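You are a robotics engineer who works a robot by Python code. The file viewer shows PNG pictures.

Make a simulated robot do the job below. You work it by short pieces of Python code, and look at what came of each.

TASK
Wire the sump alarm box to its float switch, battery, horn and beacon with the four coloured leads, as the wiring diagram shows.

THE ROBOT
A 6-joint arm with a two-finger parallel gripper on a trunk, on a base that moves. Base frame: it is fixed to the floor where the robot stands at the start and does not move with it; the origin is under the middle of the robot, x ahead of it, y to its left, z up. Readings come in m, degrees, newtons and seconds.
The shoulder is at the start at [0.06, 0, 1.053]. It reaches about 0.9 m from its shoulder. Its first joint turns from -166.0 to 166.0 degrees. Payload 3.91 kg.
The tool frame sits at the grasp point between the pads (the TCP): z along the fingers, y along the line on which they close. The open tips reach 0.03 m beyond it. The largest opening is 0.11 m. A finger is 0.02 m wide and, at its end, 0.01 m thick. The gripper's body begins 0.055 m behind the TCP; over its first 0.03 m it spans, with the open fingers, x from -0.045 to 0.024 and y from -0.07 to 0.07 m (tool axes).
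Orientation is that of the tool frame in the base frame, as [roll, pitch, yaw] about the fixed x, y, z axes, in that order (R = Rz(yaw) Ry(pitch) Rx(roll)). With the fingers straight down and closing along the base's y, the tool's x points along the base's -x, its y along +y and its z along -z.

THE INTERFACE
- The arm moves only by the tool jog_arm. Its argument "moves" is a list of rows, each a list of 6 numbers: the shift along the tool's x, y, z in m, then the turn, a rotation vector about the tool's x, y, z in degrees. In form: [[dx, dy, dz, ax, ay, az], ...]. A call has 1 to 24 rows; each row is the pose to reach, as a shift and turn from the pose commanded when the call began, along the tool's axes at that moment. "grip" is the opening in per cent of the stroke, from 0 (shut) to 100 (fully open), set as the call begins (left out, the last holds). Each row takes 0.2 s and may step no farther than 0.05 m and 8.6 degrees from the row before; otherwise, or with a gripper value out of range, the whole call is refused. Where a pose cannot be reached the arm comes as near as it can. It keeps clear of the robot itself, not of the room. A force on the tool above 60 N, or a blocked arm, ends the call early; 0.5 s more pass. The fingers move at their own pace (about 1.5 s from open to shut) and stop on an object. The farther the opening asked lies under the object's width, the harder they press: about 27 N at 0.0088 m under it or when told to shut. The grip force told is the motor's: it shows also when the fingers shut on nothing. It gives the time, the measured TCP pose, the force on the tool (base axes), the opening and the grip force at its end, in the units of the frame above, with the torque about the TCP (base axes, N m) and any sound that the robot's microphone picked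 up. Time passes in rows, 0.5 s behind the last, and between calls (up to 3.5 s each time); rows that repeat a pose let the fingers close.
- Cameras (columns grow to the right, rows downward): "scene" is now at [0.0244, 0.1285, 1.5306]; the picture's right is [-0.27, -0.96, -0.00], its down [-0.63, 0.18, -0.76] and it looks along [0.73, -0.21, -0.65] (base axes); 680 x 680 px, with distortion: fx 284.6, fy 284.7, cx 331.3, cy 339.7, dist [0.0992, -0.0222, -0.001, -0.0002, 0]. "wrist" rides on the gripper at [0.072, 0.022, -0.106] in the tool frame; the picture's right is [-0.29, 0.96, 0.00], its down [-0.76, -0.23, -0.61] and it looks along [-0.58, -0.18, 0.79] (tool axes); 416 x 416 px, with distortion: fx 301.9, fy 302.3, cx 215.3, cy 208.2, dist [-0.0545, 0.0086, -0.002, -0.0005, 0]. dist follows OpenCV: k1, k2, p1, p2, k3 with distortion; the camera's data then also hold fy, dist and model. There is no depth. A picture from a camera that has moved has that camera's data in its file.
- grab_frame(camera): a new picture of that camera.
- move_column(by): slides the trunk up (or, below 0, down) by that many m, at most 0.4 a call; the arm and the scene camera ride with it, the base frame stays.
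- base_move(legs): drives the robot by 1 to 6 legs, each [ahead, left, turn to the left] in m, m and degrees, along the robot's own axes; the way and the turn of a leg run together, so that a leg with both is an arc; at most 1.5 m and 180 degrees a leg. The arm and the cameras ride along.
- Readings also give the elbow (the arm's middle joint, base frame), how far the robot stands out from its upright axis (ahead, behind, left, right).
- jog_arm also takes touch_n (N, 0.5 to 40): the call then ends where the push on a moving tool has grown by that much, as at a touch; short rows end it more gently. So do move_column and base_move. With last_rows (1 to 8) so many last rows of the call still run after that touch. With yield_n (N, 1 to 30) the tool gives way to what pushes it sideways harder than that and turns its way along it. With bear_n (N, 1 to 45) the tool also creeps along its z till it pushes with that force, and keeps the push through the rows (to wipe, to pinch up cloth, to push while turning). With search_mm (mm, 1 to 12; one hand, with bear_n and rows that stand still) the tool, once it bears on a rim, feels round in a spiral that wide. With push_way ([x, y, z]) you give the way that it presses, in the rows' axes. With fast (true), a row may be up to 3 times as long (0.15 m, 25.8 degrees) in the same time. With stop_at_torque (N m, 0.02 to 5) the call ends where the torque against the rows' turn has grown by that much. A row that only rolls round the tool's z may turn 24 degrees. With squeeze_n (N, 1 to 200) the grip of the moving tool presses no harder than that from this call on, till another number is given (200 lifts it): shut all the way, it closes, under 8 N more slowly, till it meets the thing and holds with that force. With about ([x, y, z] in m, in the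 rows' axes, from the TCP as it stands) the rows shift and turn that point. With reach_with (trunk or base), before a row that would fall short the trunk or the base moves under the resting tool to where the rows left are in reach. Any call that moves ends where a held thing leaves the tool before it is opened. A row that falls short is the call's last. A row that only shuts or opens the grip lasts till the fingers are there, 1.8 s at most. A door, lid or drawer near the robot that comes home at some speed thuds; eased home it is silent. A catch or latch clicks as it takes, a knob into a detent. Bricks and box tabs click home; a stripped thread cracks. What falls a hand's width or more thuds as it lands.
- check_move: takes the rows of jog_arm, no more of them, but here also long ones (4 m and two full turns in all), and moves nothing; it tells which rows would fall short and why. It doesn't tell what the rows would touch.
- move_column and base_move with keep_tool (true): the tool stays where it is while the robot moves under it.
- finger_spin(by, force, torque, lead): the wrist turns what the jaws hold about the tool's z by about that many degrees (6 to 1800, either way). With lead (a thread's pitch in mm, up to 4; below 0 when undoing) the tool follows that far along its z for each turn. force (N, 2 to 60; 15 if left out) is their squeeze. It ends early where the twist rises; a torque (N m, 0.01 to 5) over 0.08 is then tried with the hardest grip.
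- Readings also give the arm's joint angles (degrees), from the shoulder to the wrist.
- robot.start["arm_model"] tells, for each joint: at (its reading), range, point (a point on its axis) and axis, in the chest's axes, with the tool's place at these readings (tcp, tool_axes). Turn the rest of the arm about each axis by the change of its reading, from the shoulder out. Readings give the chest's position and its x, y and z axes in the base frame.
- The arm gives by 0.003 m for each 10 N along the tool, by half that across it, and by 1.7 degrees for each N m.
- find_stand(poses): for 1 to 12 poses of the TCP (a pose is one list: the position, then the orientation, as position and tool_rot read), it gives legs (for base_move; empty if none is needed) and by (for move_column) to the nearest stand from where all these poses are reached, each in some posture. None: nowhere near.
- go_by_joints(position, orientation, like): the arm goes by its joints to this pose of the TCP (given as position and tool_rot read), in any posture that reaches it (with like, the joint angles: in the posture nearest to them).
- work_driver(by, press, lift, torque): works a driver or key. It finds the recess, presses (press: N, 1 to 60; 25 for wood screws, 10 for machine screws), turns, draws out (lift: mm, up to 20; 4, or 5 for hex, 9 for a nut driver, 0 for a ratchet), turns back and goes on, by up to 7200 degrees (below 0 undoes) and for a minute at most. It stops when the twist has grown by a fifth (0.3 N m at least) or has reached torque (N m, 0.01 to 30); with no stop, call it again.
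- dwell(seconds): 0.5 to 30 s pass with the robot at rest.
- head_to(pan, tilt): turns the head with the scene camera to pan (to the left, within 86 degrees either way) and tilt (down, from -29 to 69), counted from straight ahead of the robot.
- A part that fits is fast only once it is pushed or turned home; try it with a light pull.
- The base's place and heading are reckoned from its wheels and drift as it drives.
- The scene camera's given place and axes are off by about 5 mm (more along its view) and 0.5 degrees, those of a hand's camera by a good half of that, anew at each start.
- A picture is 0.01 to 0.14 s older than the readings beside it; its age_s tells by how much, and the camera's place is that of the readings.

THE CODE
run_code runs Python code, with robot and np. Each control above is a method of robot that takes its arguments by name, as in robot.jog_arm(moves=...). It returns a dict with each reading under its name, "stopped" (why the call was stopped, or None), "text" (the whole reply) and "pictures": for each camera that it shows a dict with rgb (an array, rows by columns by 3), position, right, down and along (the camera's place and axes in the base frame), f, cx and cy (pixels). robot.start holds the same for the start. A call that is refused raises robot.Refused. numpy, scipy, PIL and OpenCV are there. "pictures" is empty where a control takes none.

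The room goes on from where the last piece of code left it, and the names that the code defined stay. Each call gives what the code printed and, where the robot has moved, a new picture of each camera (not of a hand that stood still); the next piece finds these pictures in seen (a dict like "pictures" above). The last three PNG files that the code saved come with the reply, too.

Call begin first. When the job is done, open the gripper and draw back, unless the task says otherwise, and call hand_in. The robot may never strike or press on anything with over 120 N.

Request:
begin()

```text
The code runs in /workdir/runs/start0.
time: 0.0
position: [0.3069, -0.3248, 0.9994]
tool_rot: [180.0, 0.0, 180.0]
force: [-0.2, 0.4, 0.3]
wrist_torque: [0.0, 0.02, 0.04]
grip_width: 0.1097
grip_force: 0.0
joint angles: [52.6, 25.3, 0.0, 94.0, 0.0, 60.7, -52.6]
elbow: [0.1407, -0.1028, 1.3938]
trunk travel left (down, up): [-0.493, 0.097]
robot x, y, heading: [-0.0009, 0.0008, -0.1]
stands out: [0.363, 0.296, 0.296, 0.393]
chest position: [0.0001, 0.0001, 1.0537]
chest axes: [[1.0, 0.0, -0.0003], [0.0, 1.0, 0.0003], [0.0003, -0.0003, 1.0]]
head pan, tilt: [-15.9, 40.6]
at 0 s; pictures: scene, wrist
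```

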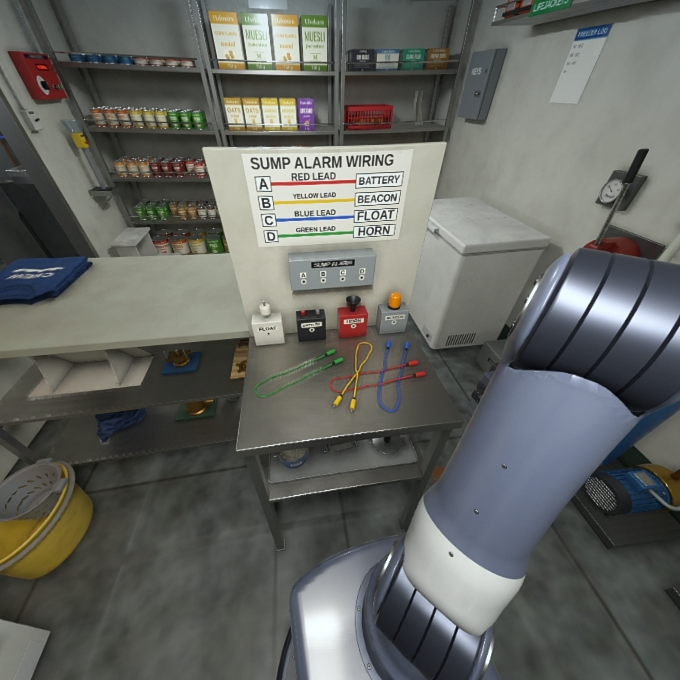

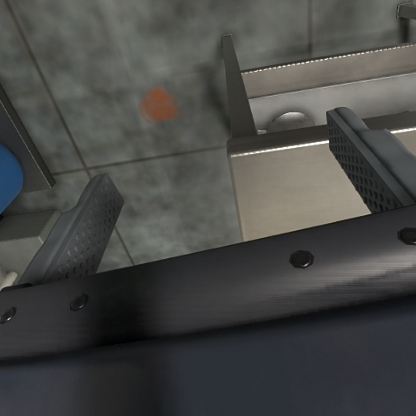

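```python
import numpy as np, cv2, json
from PIL import Image
s=robot.start
for k,v in s.items():
    if k!='pictures': print(k, v)
for c,p in s['pictures'].items():
    print(c,{k:v for k,v in p.items() if k!='rgb'})
im=s['pictures']['scene']['rgb']
def crop(im,x0,y0,x1,y1,sc,name):
    c=cv2.resize(im[y0:y1,x0:x1],None,fx=sc,fy=sc,interpolation=cv2.INTER_CUBIC)
    Image.fromarray(c).save(name)
crop(im,225,240,465,440,5,'a.png')
crop(im,225,140,465,300,5,'b.png')
```

```text
stopped None
text time: 0.0
position: [0.3069, -0.3248, 0.9994]
tool_rot: [180.0, 0.0, 180.0]
force: [-0.2, 0.4, 0.3]
wrist_torque: [0.0, 0.02, 0.04]
grip_width: 0.1097
grip_force: 0.0
joint angles: [52.6, 25.3, 0.0, 94.0, 0.0, 60.7, -52.6]
elbow: [0.1407, -0.1028, 1.3938]
trunk travel left (down, up): [-0.493, 0.097]
robot x, y, heading: [-0.0009, 0.0008, -0.1]
stands out: [0.363, 0.296, 0.296, 0.393]
chest position: [0.0001, 0.0001, 1.0537]
chest axes: [[1.0, 0.0, -0.0003], [0.0, 1.0, 0.0003], [0.0003, -0.0003, 1.0]]
head pan, tilt: [-15.9, 40.6]
time 0.0
position [0.3069, -0.3248, 0.9994]
tool_rot [180.0, 0.0, 180.0]
force [-0.2, 0.4, 0.3]
wrist_torque [0.0, 0.02, 0.04]
grip_width 0.1097
grip_force 0.0
joint angles [52.6, 25.3, 0.0, 94.0, 0.0, 60.7, -52.6]
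elbow [0.1407, -0.1028, 1.3938]
trunk travel left (down, up) [-0.493, 0.097]
robot x, y, heading [-0.0009, 0.0008, -0.1]
stands out [0.363, 0.296, 0.296, 0.393]
chest position [0.0001, 0.0001, 1.0537]
chest axes [[1.0, 0.0, -0.0003], [0.0, 1.0, 0.0003], [0.0003, -0.0003, 1.0]]
head pan, tilt [-15.9, 40.6]
arm_model {'at': [52.59, 25.29, 0.0, 94.02, 0.0, 60.69, -52.59], 'range': [[-164.0, 164.0], [-84.0, 118.0], [0.0, 0.0], [2.0, 152.0], [-164.0, 164.0], [-115.0, 115.0], [-172.0, 172.0]], 'point': [[0.0598, 0.0002, -0.1655], [0.0597, 0.0003, 0.0002], [0.088, -0.0368, 0.0989], [0.1376, -0.1016, 0.3421], [0.1857, -0.1644, 0.2634], [0.3068, -0.3227, 0.1516], [0.3068, -0.3228, 0.0816]], 'axis': [[0.0003, -0.0003, -1.0], [0.7943, 0.6075, 0.0], [0.0, 0.0, 0.0], [0.7943, 0.6075, 0.0], [0.5299, -0.6927, -0.4892], [0.7943, 0.6076, 0.0], [0.0002, -0.0003, -1.0]], 'slides': [False, False, False, False, False, False, False], 'tcp': [0.3068, -0.3228, -0.0534], 'tool_axes': [[-1.0, 0.0, -0.0002], [0.0, 1.0, -0.0003], [0.0002, -0.0003, -1.0]]}
scene {'position': array([0.0244, 0.1285, 1.5306]), 'right': array([-2.732e-01, -9.620e-01, -2.000e-04]), 'down': array([-0.6268,  0.1781, -0.7585]), 'along': array([ 0.7297, -0.2071, -0.6517]), 'f': 284.6, 'cx': 331.3, 'cy': 339.7, 'fy': 284.7, 'dist': array([ 0.0992, -0.0222, -0.001 , -0.0002,  0.    ]), 'model': 'radial', 'age_s': 0.031}
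wrist {'position': array([ 0.2353, -0.3013,  1.107 ]), 'right': array([2.904e-01, 9.569e-01, 9.000e-04]), 'down': array([ 0.7589, -0.2309,  0.6088]), 'along': array([ 0.5828, -0.1761, -0.7932]), 'f': 301.9, 'cx': 215.3, 'cy': 208.2, 'fy': 302.3, 'dist': array([-0.0545,  0.0086, -0.002 , -0.0005,  0.    ]), 'model': 'radial', 'age_s': 0.043}
at 0 s; pictures: a.png, b.png
```

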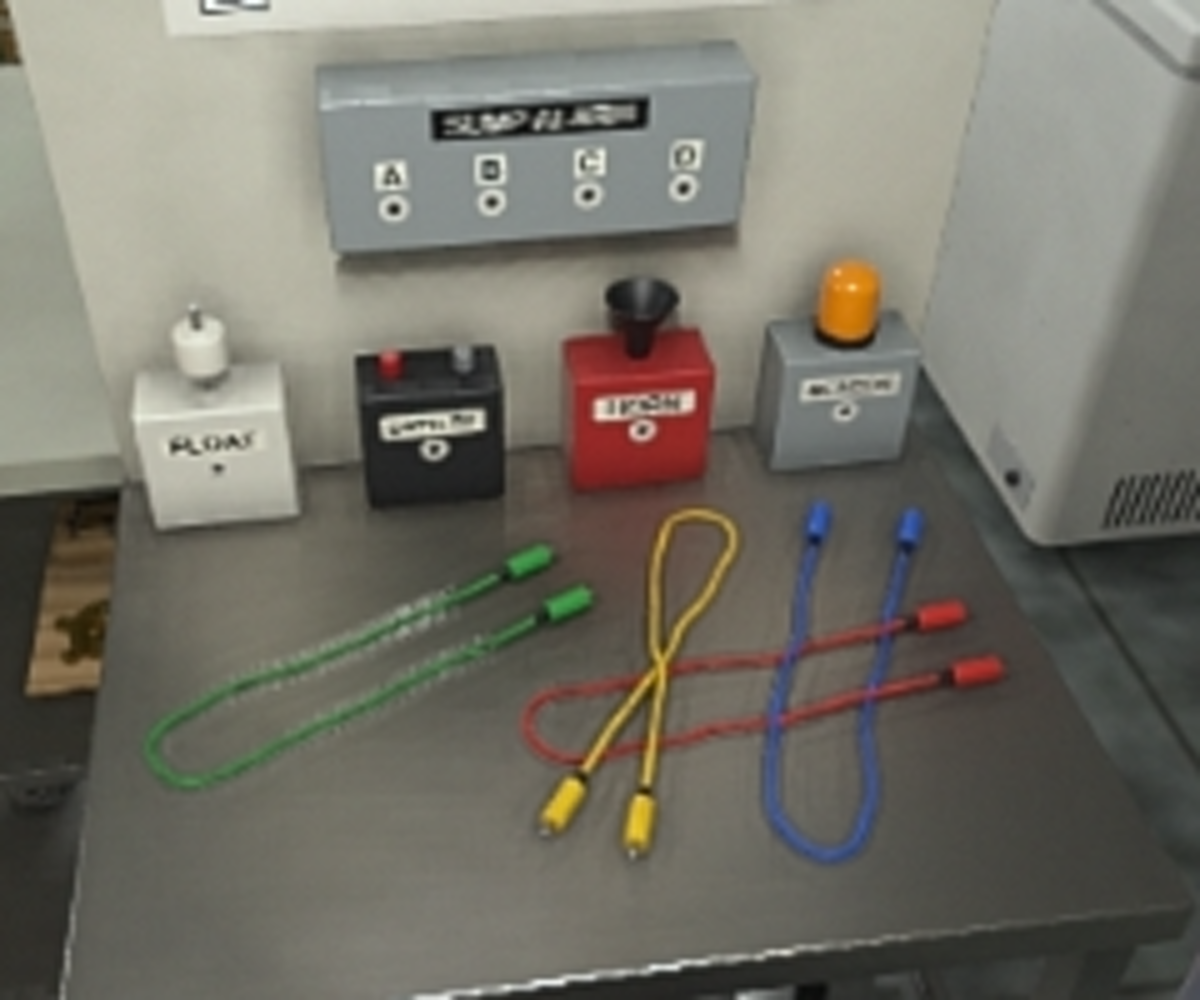

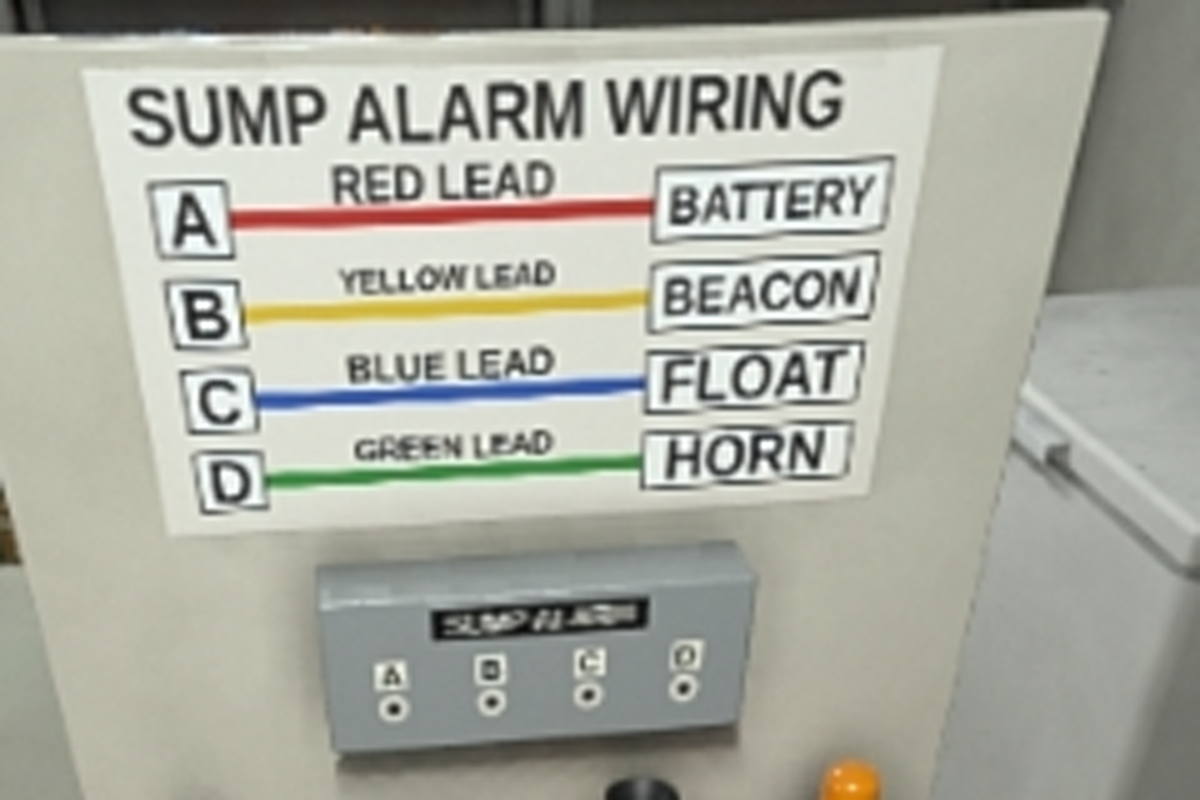

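```python
from scipy.spatial.transform import Rotation as Rot
np.set_printoptions(precision=4,suppress=True,linewidth=150)
def K(p): return np.array([[p['f'],0,p['cx']],[0,p['fy'],p['cy']],[0,0,1.]])
def camR(p):
    M=np.array([p['right'],p['down'],p['along']],float).T
    u,s_,vt=np.linalg.svd(M); return u@vt
def ray(p,uv):
    n=cv2.undistortPointsIter(np.array([[uv]],float),K(p),np.array(p['dist'],float),None,None,(3,100,1e-9))[0,0]
    d=camR(p)@np.array([n[0],n[1],1.]); return np.array(p['position'],float),d/np.linalg.norm(d)
def onz(p,uv,z):
    o,d=ray(p,uv); return o+d*(z-o[2])/d[2]
def onplane(p,uv,P0,n):
    o,d=ray(p,uv); return o+d*((np.array(P0)-o)@n)/(d@n)
def proj(p,P):
    P=np.atleast_2d(np.array(P,float)); Q=(P-p['position'])@camR(p)
    uv,_=cv2.projectPoints(Q,np.zeros(3),np.zeros(3),K(p),np.array(p['dist'],float))
    return uv[:,0] if len(P)>1 else uv[0,0]
def tri(obs):
    A=np.zeros((3,3));b=np.zeros(3)
    rs=[ray(p,uv) for p,uv in obs]
    for o,d in rs:
        M=np.eye(3)-np.outer(d,d);A+=M;b+=M@o
    X=np.linalg.solve(A,b)
    return X,[float(np.linalg.norm(np.cross(X-o,d))) for o,d in rs]
S0=s['pictures']['scene']
print('foot',onz(S0,(280,549),0))
for z in (0.6,0.7,0.75,0.8):
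    print(z,[onz(S0,uv,z) for uv in [(237,450),(463,421),(250,337),(408,326)]])
```

```text
foot [0.4573 0.2372 0.    ]
0.6 [array([0.5997, 0.299 , 0.6   ]), array([ 0.4898, -0.5093,  0.6   ]), array([1.1982, 0.2207, 0.6   ]), array([ 1.0623, -0.5866,  0.6   ])]
0.7 [array([0.5379, 0.2807, 0.7   ]), array([ 0.4398, -0.4408,  0.7   ]), array([1.072 , 0.2108, 0.7   ]), array([ 0.9508, -0.5098,  0.7   ])]
0.75 [array([0.507 , 0.2715, 0.75  ]), array([ 0.4148, -0.4065,  0.75  ]), array([1.009 , 0.2058, 0.75  ]), array([ 0.895 , -0.4714,  0.75  ])]
0.8 [array([0.476 , 0.2624, 0.8   ]), array([ 0.3898, -0.3722,  0.8   ]), array([0.9459, 0.2009, 0.8   ]), array([ 0.8392, -0.4329,  0.8   ])]
at 0 s; pictures: none, as the robot has not moved
```

```python
r=robot.move_column(by=0.09); print(r['text'])
g=robot.grab_frame(camera='scene'); print(g.keys()); S1=g['pictures']['scene']
print({k:v for k,v in S1.items() if k!='rgb'})
crop(S1['rgb'],225,260,465,460,5,'a.png')
```

```text
time: 1.6
position: [0.3086, -0.3246, 1.0893]
tool_rot: [180.0, 0.0, 180.0]
force: [-0.7, 0.0, 0.9]
wrist_torque: [-0.01, 0.0, 0.02]
grip_width: 0.1097
grip_force: 0.0
joint angles: [52.6, 25.3, 0.0, 93.9, 0.0, 60.8, -52.6]
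elbow: [0.139, -0.1052, 1.4818]
trunk travel left (down, up): [-0.583, 0.007]
robot x, y, heading: [-0.0009, 0.0008, -0.1]
stands out: [0.363, 0.296, 0.296, 0.394]
chest position: [0.0004, -0.0002, 1.1431]
chest axes: [[1.0, 0.0, -0.0003], [0.0, 1.0, 0.0002], [0.0003, -0.0002, 1.0]]
head pan, tilt: [-15.9, 40.6]
dict_keys(['stopped', 'text', 'taken', 'pictures'])
{'position': array([0.0244, 0.1285, 1.6195]), 'right': array([-0.2732, -0.962 , -0.0002]), 'down': array([-0.6268,  0.1781, -0.7585]), 'along': array([ 0.7297, -0.2071, -0.6517]), 'f': 284.6, 'cx': 331.3, 'cy': 339.7, 'fy': 284.7, 'dist': array([ 0.0992, -0.0222, -0.001 , -0.0002,  0.    ]), 'model': 'radial', 'age_s': 0.021}
at 2 s; pictures: scene, wrist, a.png
```

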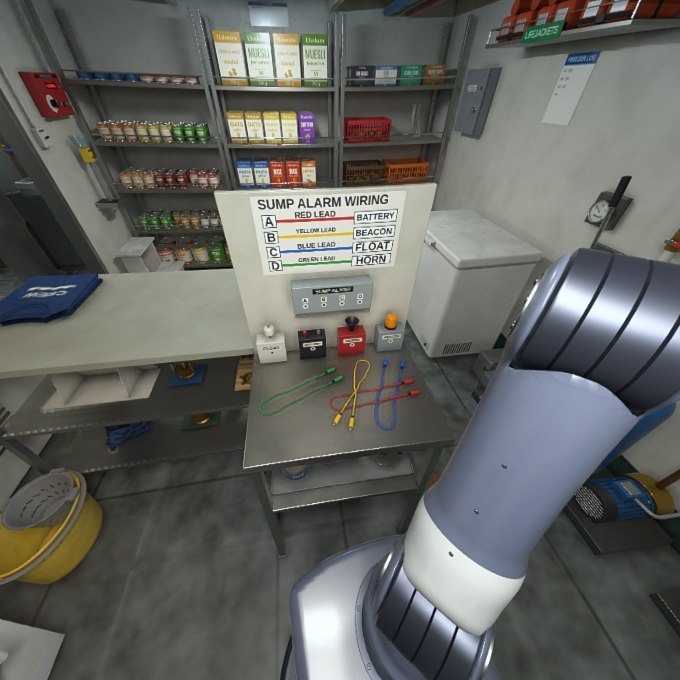

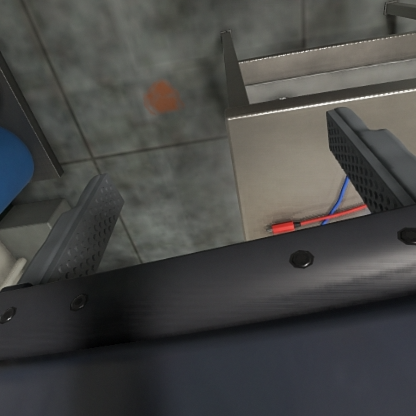

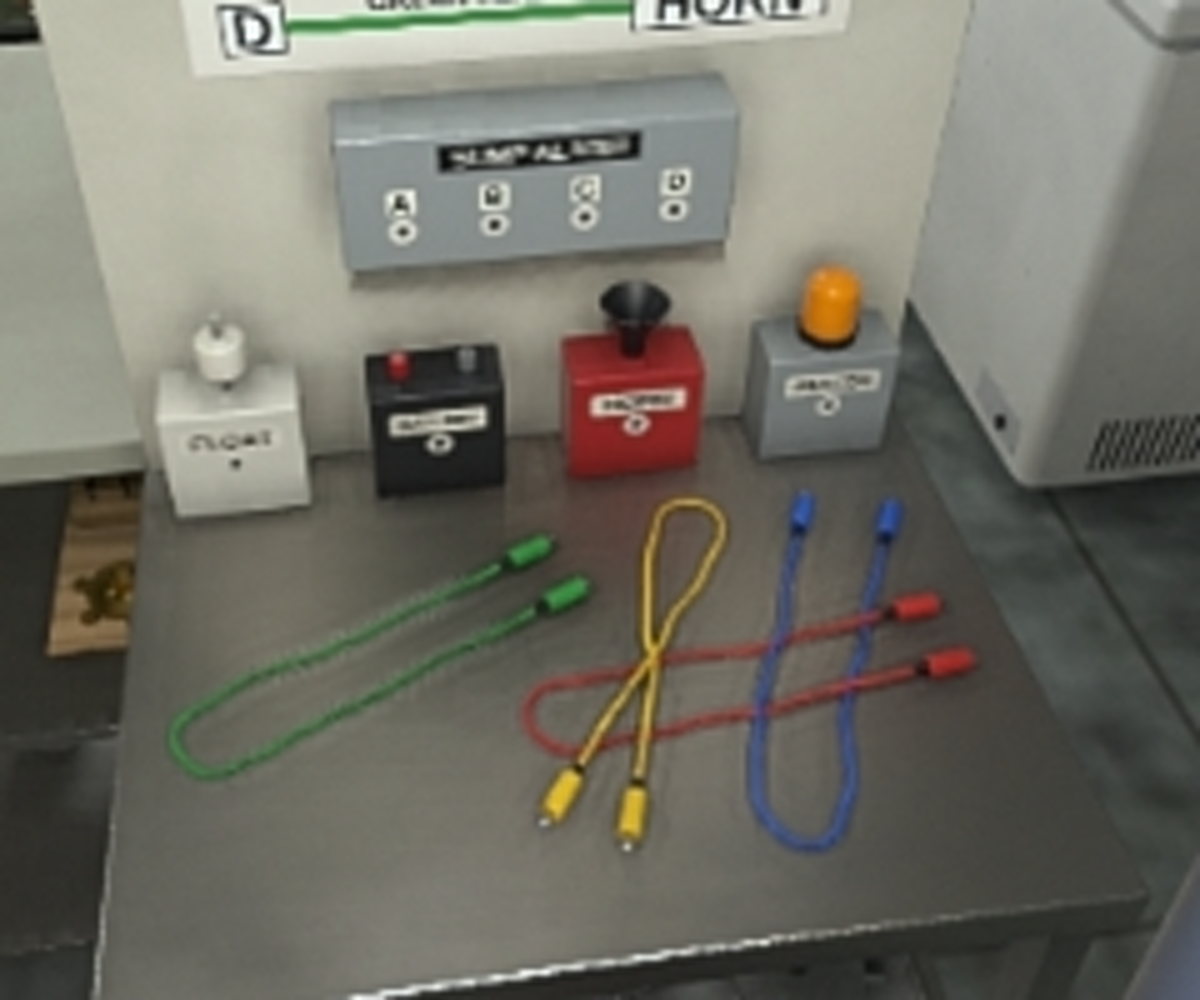

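```python
W1=seen['wrist']
def c0(x,y): return (225+(x+.5)/5-.5,240+(y+.5)/5-.5)
def c1(x,y): return (225+(x+.5)/5-.5,260+(y+.5)/5-.5)
pts={'A':((394,208),(403,231)),'B':((492,202),(494,224)),'C':((588,195),(585,217)),'D':((683,188),(674,209)),
'float':((218,468),(236,464)),'batt':((434,449),(439,442)),'horn':((642,430),(636,424)),'beac':((845,411),(827,405)),
'g1':((530,562),(530,551)),'g2':((568,603),(564,594)),'y1':((563,805),(562,794)),'y2':((640,820),(632,813)),'b1':((818,523),(802,512)),'b2':((910,528),(889,520)),'r1':((941,614),(916,606)),'r2':((977,671),(949,662))}
for k,(a,b) in pts.items(): print(k,tri([(S0,c0(*a)),(S1,c1(*b))]))
print('r2',tri([(S0,c0(977,671)),(S1,c1(949,662)),(W1,(283,228))]))
print('corner',tri([(S0,(463,421)),(S1,c1(1143,895)),(W1,(228,119)),(s['pictures']['wrist'],(229,154))]))
```

```text
A (array([ 0.7926, -0.0015,  1.0992]), [4.567958983345002e-05, 4.5679589833458254e-05])
B (array([ 0.7875, -0.0614,  1.0971]), [0.00023370452505370033, 0.00023370452505382138])
C (array([ 0.7772, -0.1203,  1.0984]), [0.00015824830605675567, 0.0001582483060567885])
D (array([ 0.7744, -0.1817,  1.0954]), [0.00016587522586214827, 0.00016587522586220096])
float (array([0.8014, 0.1296, 0.9176]), [7.627267146114858e-06, 7.627267146068565e-06])
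batt (array([ 0.8014, -0.0187,  0.9019]), [0.00016959730671650304, 0.00016959730671649482])
horn (array([ 0.7698, -0.1628,  0.9119]), [2.985012303521795e-05, 2.985012303509064e-05])
beac (array([ 0.7492, -0.3081,  0.9133]), [0.0003790214377491757, 0.0003790214377491264])
g1 (array([ 0.715 , -0.0649,  0.8586]), [7.700944081821862e-05, 7.700944081819857e-05])
g2 (array([ 0.6573, -0.0739,  0.8715]), [0.000709898487649381, 0.0007098984876492333])
y1 (array([ 0.5188, -0.03  ,  0.8496]), [0.00025531485698692145, 0.00025531485698691435])
y2 (array([ 0.4741, -0.0599,  0.8821]), [0.0003044646781571057, 0.0003044646781571984])
b1 (array([ 0.6957, -0.2707,  0.8611]), [0.00021437019626533143, 0.00021437019626536192])
b2 (array([ 0.6541, -0.3167,  0.8808]), [5.921627760515058e-05, 5.921627760518358e-05])
r1 (array([ 0.5788, -0.3001,  0.8758]), [0.00034007985815282367, 0.0003400798581529026])
r2 (array([ 0.5362, -0.3036,  0.8662]), [0.0004362413111236446, 0.00043624131112363215])
r2 (array([ 0.5204, -0.2902,  0.8878]), [0.0009136502198442422, 0.0011606869428671983, 0.00029032637148850975])
corner (array([ 0.3566, -0.324 ,  0.87  ]), [0.00177374011658842, 0.00043186533047114055, 0.0024112439510872376, 0.0013486190206545982])
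at 2 s; pictures: none, as the robot has not moved
```

```python
from scipy.optimize import least_squares
AM=s['arm_model']; JI=[0,1,3,4,5,6]
def fk(q,chest,full=False):
    T=np.eye(4); pts=[]
    for j,i in enumerate(JI):
        a=np.array(AM['axis'][i]);a/=np.linalg.norm(a);p=np.array(AM['point'][i])
        pts.append(T[:3,:3]@p+T[:3,3]+chest)
        R=Rot.from_rotvec(a*np.radians(q[j]-AM['at'][i])).as_matrix()
        M=np.eye(4);M[:3,:3]=R;M[:3,3]=p-R@p;T=T@M
    P=T[:3,:3]@np.array(AM['tcp'])+T[:3,3]+chest; R=T[:3,:3]@np.array(AM['tool_axes']).T
    return (P,R,pts) if full else (P,R)
LO=np.array([AM['range'][i][0] for i in JI]);HI=np.array([AM['range'][i][1] for i in JI])
def ik(P,R,q0,chest):
    def f(q):
        p,r=fk(q,chest); return np.r_[p-P,0.2*Rot.from_matrix(r@R.T).as_rotvec()]
    o=least_squares(f,np.clip(q0,LO+.01,HI-.01),bounds=(LO,HI)); return o.x,np.linalg.norm(o.fun)
def ori(yaw,th):
    d=np.array([np.cos(np.radians(yaw)),np.sin(np.radians(yaw)),0]);ez=np.array([0,0,1.]);t=np.radians(th)
    z=d*np.sin(t)-ez*np.cos(t);x=-d*np.cos(t)-ez*np.sin(t);return np.array([x,np.cross(z,x),z]).T
last=r
def pose(r=None):
    r=r or last
    return np.array(r['position'],float),Rot.from_euler('xyz',r['tool_rot'],degrees=True).as_matrix()
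def qnow(): return np.array(last['joint angles'])[JI]
def chest(): return np.array(last['chest position'],float)
def brief(r=None):
    r=r or last
    P,R=pose(r); z=R[:,2]; y=R[:,1]
    print('t',r['time'],'P',P,'yaw %.1f tilt %.1f yz %.3f'%(np.degrees(np.arctan2(-y[0],y[1])),np.degrees(np.arctan2(-R[2,0],-z[2])),y[2]),'F',r['force'],'T',r['wrist_torque'],'w',r['grip_width'],r['grip_force'],'q',np.array(r['joint angles'])[JI],'stop',r['stopped'],*[ (k,r[k]) for k in r if 'sound' in k or 'heard' in k])
def rows_to(P,R,step=0.03,astep=6,P0=None,R0=None):
    if P0 is None: P0,R0=pose()
    d=R0.T@(np.array(P)-P0); w=Rot.from_matrix(R0.T@R).as_rotvec(degrees=True)
    n=int(max(1,np.ceil(np.linalg.norm(d)/step),np.ceil(np.linalg.norm(w)/astep)))
    return [list(np.r_[d,w]*(i+1)/n) for i in range(n)]
def jog(**kw):
    global last
    kw['moves']=[[float(v) for v in m] for m in kw['moves']]
    last=robot.jog_arm(**kw); return last
def go(P,R=None,step=0.03,astep=6,quiet=False,**kw):
    if R is None: R=pose()[1]
    for it in range(12):
        rows=rows_to(P,R,step,astep)
        r=jog(moves=rows[:24],**kw)
        if r['stopped'] or len(rows)<=24: break
    if not quiet or r['stopped']: brief()
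    return r
print(fk(qnow(),chest()))
for cz in (0.9,1.0,1.14):
  print('chest',cz)
  for nm,P,yaw,th in [('float',(.76,.13,.94),-6,40),('beac',(.71,-.3,.94),-6,40),('A',(.76,0,1.11),-6,40),('D',(.74,-.18,1.11),-6,40),('g',(.66,-.07,.9),-70,40),('r',(.53,-.28,.9),-95,40),('b',(.66,-.3,.9),-20,40),('y',(.49,-.05,.9),160,40),('y',(.49,-.05,.9),160,30)]:
    best=[]
    for q0 in ([0,30,90,0,60,0],[0,30,90,0,60,150],[0,30,90,0,60,-150],[0,30,90,60,60,-60],[0,30,90,-60,60,60]):
        q,e=ik(np.array(P),ori(yaw,th),np.array(q0,float),np.array([0,0,cz]))
        best.append((round(e,4),tuple(np.round(q))))
    print(nm,[(float(e),np.array(q)) for e,q in sorted(set(best))[:2]])
```

```text
(array([ 0.3074, -0.3234,  1.0902]), array([[-1.    ,  0.    ,  0.0002],
       [ 0.    ,  1.    , -0.0003],
       [-0.0002, -0.0003, -1.    ]]))
chest 0.9
float [(0.0, array([-14.,  49.,  47., -17.,  47.,  28.]))]
beac [(0.0, array([ 29.,  50.,  45.,  19.,  49., -31.]))]
A [(0.0, array([-1., 47., 21., -5., 72.,  7.]))]
D [(0.0, array([ 17.,  49.,  19.,   7.,  74., -10.]))]
g [(0.0, array([ -6.,  46.,  59., -42.,  69.,  89.])), (0.1607, array([   8.,   34.,   96., -141.,    7., -172.]))]
r [(0.0, array([ 17.,  38.,  73., -43.,  66.,  95.])), (0.1554, array([  30.,   29.,  107., -136.,   14., -172.]))]
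b [(0.0, array([ 28.,  43.,  64.,  10.,  33., -14.]))]
y [(0.0, array([  10.,   47.,   58.,    7.,  115., -169.])), (0.0615, array([ 12.,  46.,  59.,   5., 114., 172.]))]
y [(0.0, array([   9.,   41.,   64.,    6.,  104., -169.])), (0.0607, array([ 12.,  41.,  66.,   6., 103., 172.]))]
chest 1.0
float [(0.0, array([-14.,  55.,  55., -23.,  35.,  35.]))]
beac [(0.0, array([ 29.,  56.,  53.,  25.,  37., -38.]))]
A [(0.0, array([-1., 44., 43., -6., 53.,  9.]))]
D [(0.0, array([ 17.,  45.,  42.,   9.,  54., -13.]))]
g [(0.0, array([ -6.,  54.,  64., -46.,  60.,  99.])), (0.0, array([ -6.,  54.,  64., 134., -60., -81.]))]
r [(0.0, array([ 17.,  47.,  78., -49.,  57., 106.])), (0.0, array([ 17.,  47.,  78., 131., -57., -74.]))]
b [(0.0, array([ 28.,  51.,  69.,  15.,  21., -20.]))]
y [(0.0, array([  10.,   54.,   63.,    7.,  102., -171.])), (0.0569, array([ 12.,  54.,  65.,   7., 101., 172.]))]
y [(0.0, array([   9.,   48.,   70.,    5.,   91., -171.])), (0.0551, array([ 13.,  48.,  72.,   9.,  89., 172.]))]
chest 1.14
float [(0.0, array([-14.,  67.,  56., -36.,  22.,  50.])), (0.0, array([ -14.,   67.,   56.,  144.,  -22., -130.]))]
beac [(0.0, array([  29.,   68.,   55., -142.,  -24.,  127.])), (0.0, array([ 29.,  68.,  55.,  38.,  24., -53.]))]
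A [(0.0, array([-1., 50., 58., -9., 33., 13.]))]
D [(0.0, array([ 17.,  51.,  57.,  13.,  34., -19.]))]
g [(0.0, array([ -6.,  68.,  63., -53.,  51., 111.])), (0.0, array([ -6.,  68.,  63., 127., -51., -69.]))]
r [(0.0, array([ 17.,  63.,  77., -58.,  48., 121.])), (0.0, array([ 17.,  63.,  77., 122., -48., -59.]))]
b [(0.0, array([  28.,   66.,   68., -138.,   -8.,  132.])), (0.0, array([ 28.,  66.,  68.,  42.,   8., -48.]))]
y [(0.0009, array([  10.,   69.,   62.,    7.,   89., -172.])), (0.0504, array([ 13.,  68.,  65.,   9.,  86., 172.]))]
y [(0.0, array([   9.,   63.,   71.,    6.,   76., -172.])), (0.0001, array([   9.,   63.,   71.,    6.,   76., -172.]))]
at 2 s; pictures: none, as the robot has not moved
```

```python
go((0.46,-0.22,1.22),ori(-6,0))
last=robot.move_column(by=-0.14); brief()
def snap(cam='wrist'):
    return robot.grab_frame(camera=cam)['pictures'][cam]
def up(p,name,sc=2.5,box=None):
    im=p['rgb']
    if box is None: box=(0,0,im.shape[1],im.shape[0])
    crop(im,*box,sc,name)
V={}
V['t1']=snap(); up(V['t1'],'a.png')
```

```text
t 4.2 P [ 0.459  -0.2204  1.2206] yaw -6.1 tilt 0.1 yz 0.002 F [0.0, -0.8, -0.5] T [0.01, 0.0, 0.01] w 0.1097 0.1 q [ 28.9  24.5  70.8   0.   84.7 -22.9] stop None
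t 6.5 P [ 0.4593 -0.2201  1.0798] yaw -6.0 tilt 0.1 yz -0.000 F [0.9, -0.3, 0.5] T [0.01, 0.02, -0.02] w 0.1097 0.0 q [ 28.9  24.5  71.    0.   84.4 -22.9] stop None
at 6 s; pictures: scene, wrist, a.png
```

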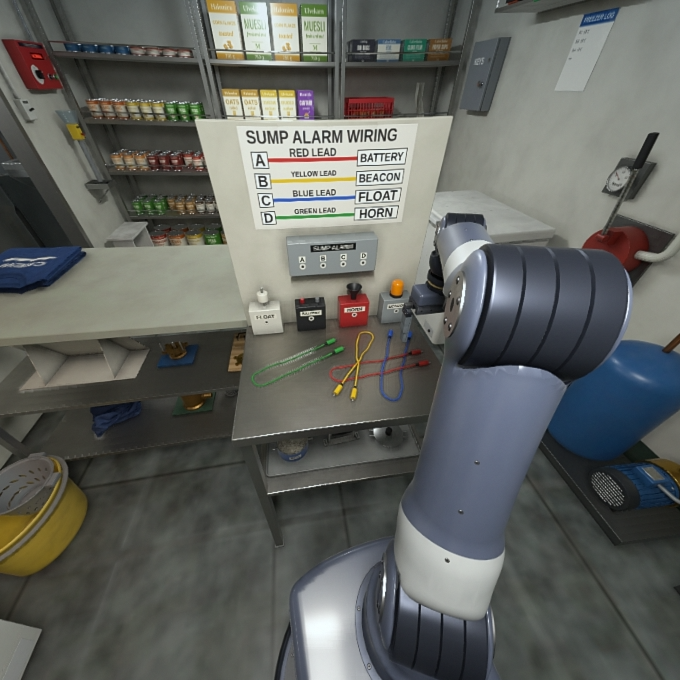

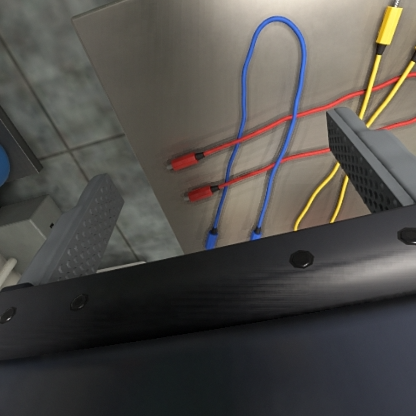

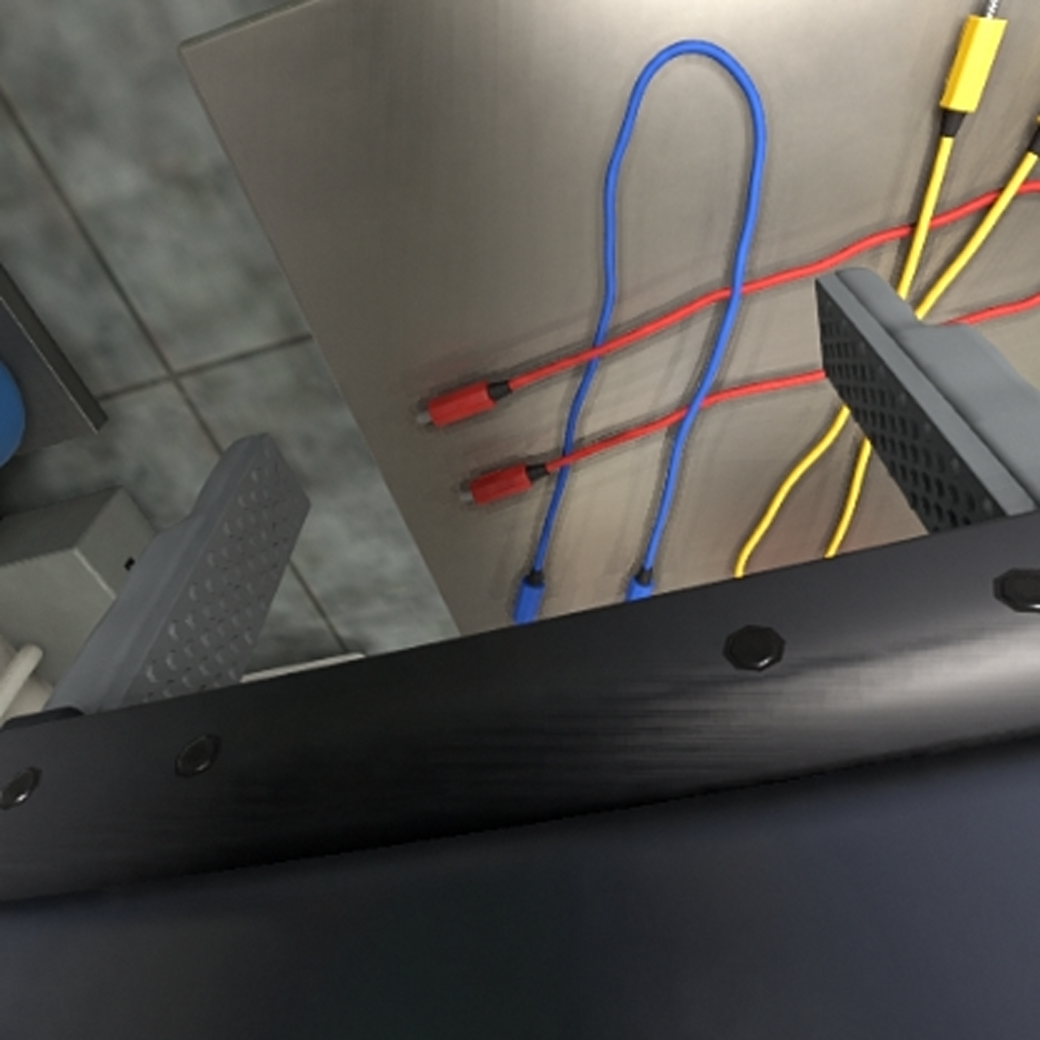

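```python
Sx=seen['scene']
for k,P in [('t2',(0.56,-0.22,1.08)),('t3',(0.56,-0.08,1.08)),('t4',(0.58,0.08,1.08))]:
    go(P,ori(-6,0)); V[k]=snap()
up(V['t2'],'a.png',3,(0,0,416,280));up(V['t3'],'b.png',3,(0,0,416,280));up(V['t4'],'c.png',3,(0,0,416,280))
```

```text
t 7.8 P [ 0.5594 -0.2188  1.0808] yaw -6.1 tilt -0.2 yz 0.002 F [0.7, 0.0, 1.1] T [0.01, -0.05, -0.01] w 0.1097 0.1 q [ 23.7  39.6  48.4   0.   92.2 -17.6] stop None
t 9.3 P [ 0.5611 -0.0805  1.0781] yaw -6.1 tilt -0.0 yz -0.002 F [0.1, 0.2, -0.1] T [-0.03, -0.02, -0.03] w 0.1097 0.1 q [ 9.  33.  59.1 -0.1 87.9 -2.9] stop None
t 11.2 P [0.5785 0.0784 1.0819] yaw -6.1 tilt -0.0 yz 0.000 F [0.5, 0.3, 0.0] T [-0.03, 0.01, -0.02] w 0.1097 0.0 q [-8.7 35.5 54.8  0.  89.7 14.7] stop None
at 11 s; pictures: scene, wrist, a.png, b.png, c.png
```

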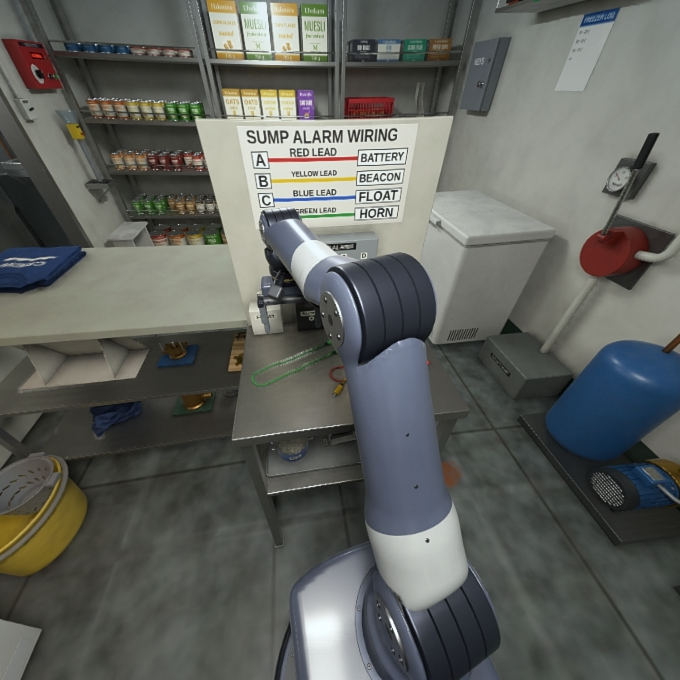

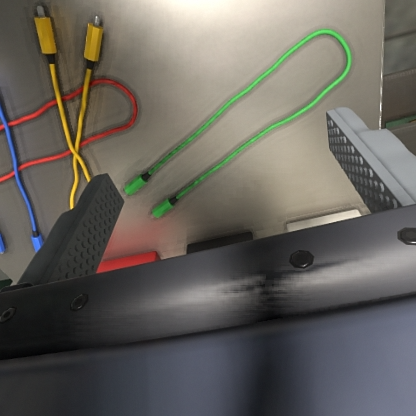

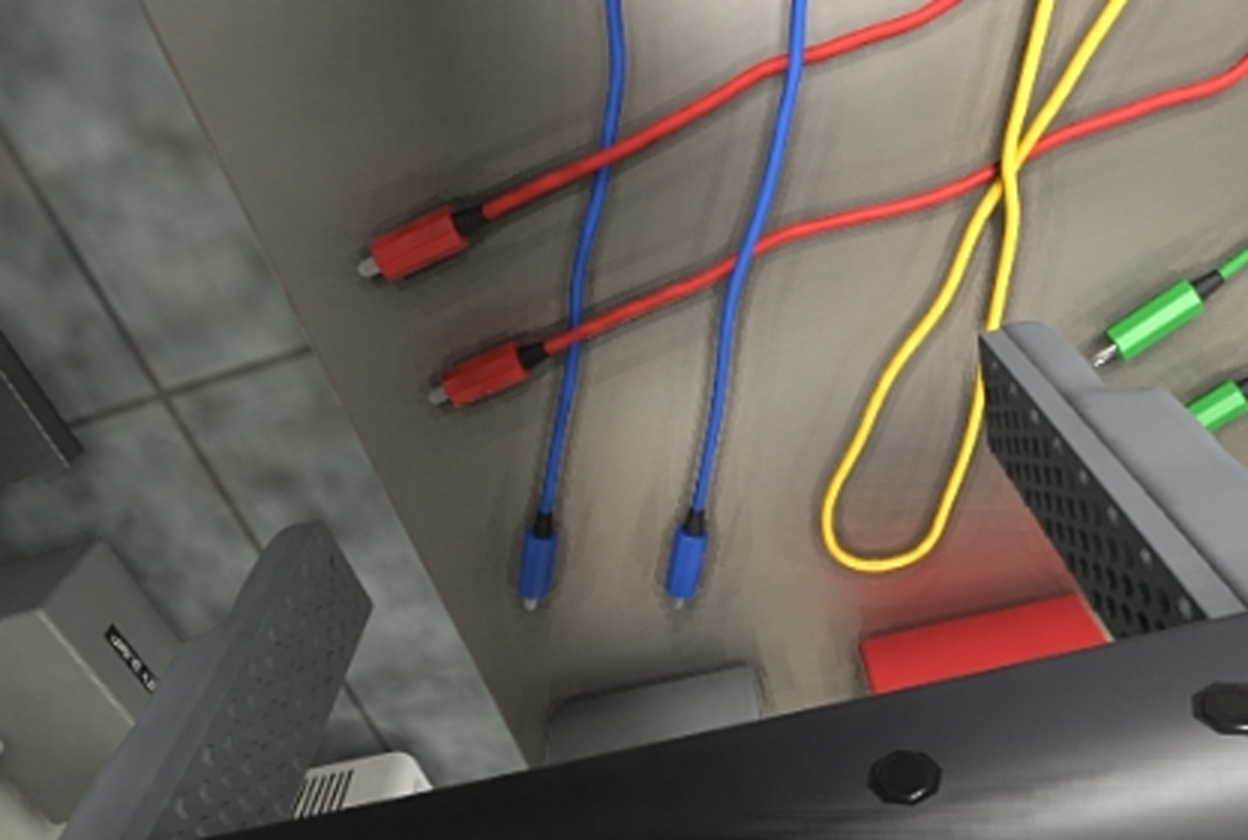

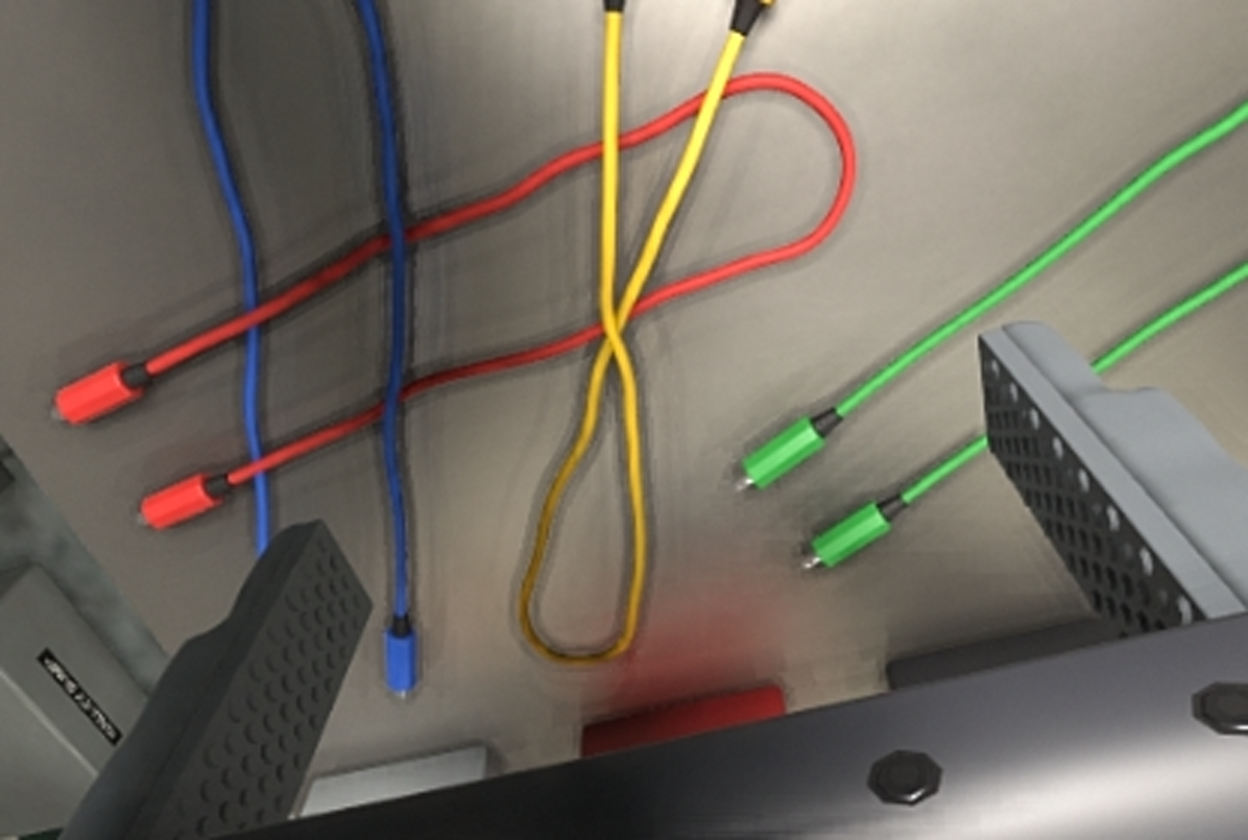

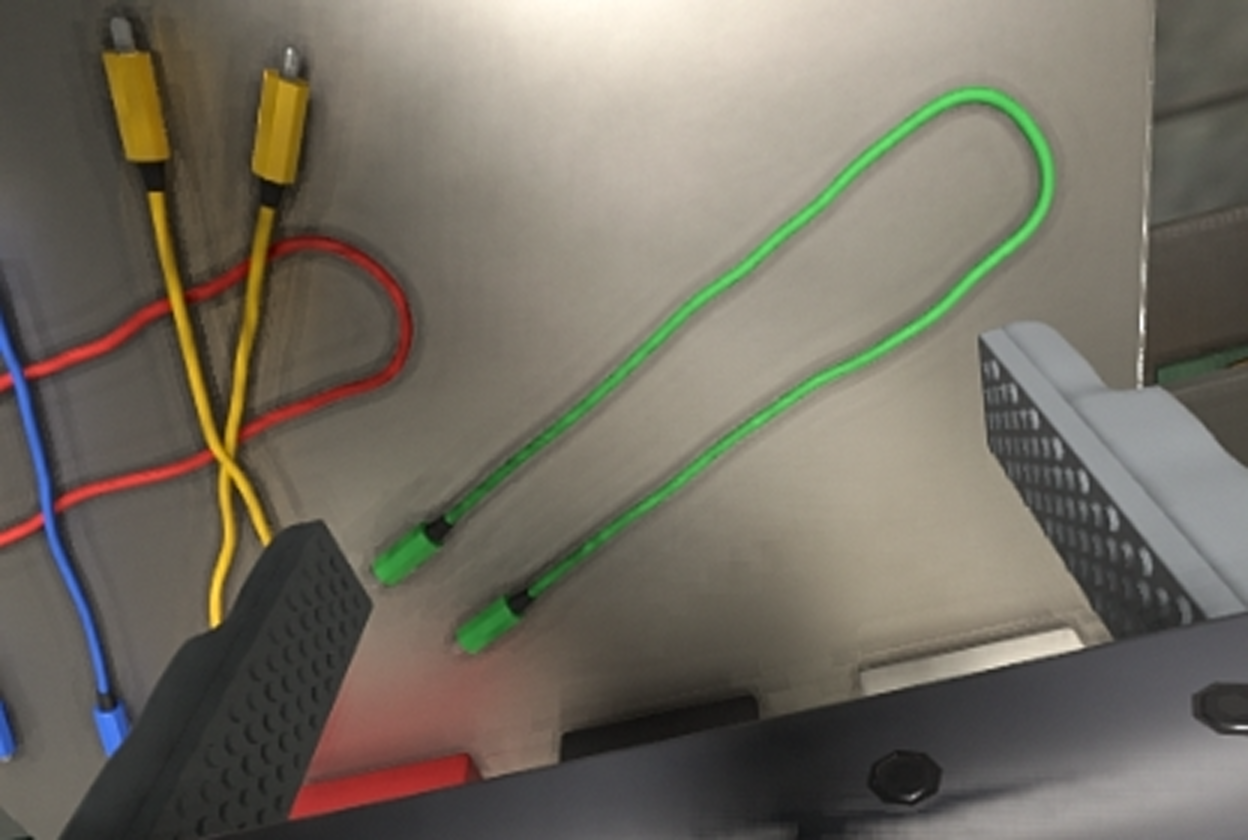

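```python
for k,P,yw,th in [('s1',(0.64,0.10,1.14),-6,40),('s2',(0.63,-0.07,1.14),-6,40),('s3',(0.61,-0.22,1.14),-6,40)]:
    go(P,ori(yw,th)); V[k]=snap()
up(V['s1'],'a.png',3,(0,0,416,280));up(V['s2'],'b.png',3,(0,0,416,280));up(V['s3'],'c.png',3,(0,0,416,280))
```

```text
t 13.0 P [0.6409 0.1026 1.139 ] yaw -5.6 tilt 40.1 yz 0.003 F [0.1, 0.2, 1.0] T [0.02, -0.05, -0.03] w 0.1097 0.0 q [-14.3  25.4  67.8 -16.7  49.6  26.6] stop None
t 14.7 P [ 0.628  -0.0727  1.1418] yaw -5.9 tilt 39.9 yz -0.004 F [0.8, 0.8, 0.0] T [0.03, 0.04, 0.0] w 0.1097 0.1 q [ 7.7 21.7 72.4  1.3 45.9 -2.3] stop None
t 16.3 P [ 0.6092 -0.2183  1.1396] yaw -6.1 tilt 40.0 yz -0.007 F [-0.1, 0.0, -0.9] T [-0.02, 0.01, -0.02] w 0.1097 0.0 q [ 26.   25.7  67.5  16.5  49.6 -26.6] stop None
at 16 s; pictures: scene, wrist, a.png, b.png, c.png
```

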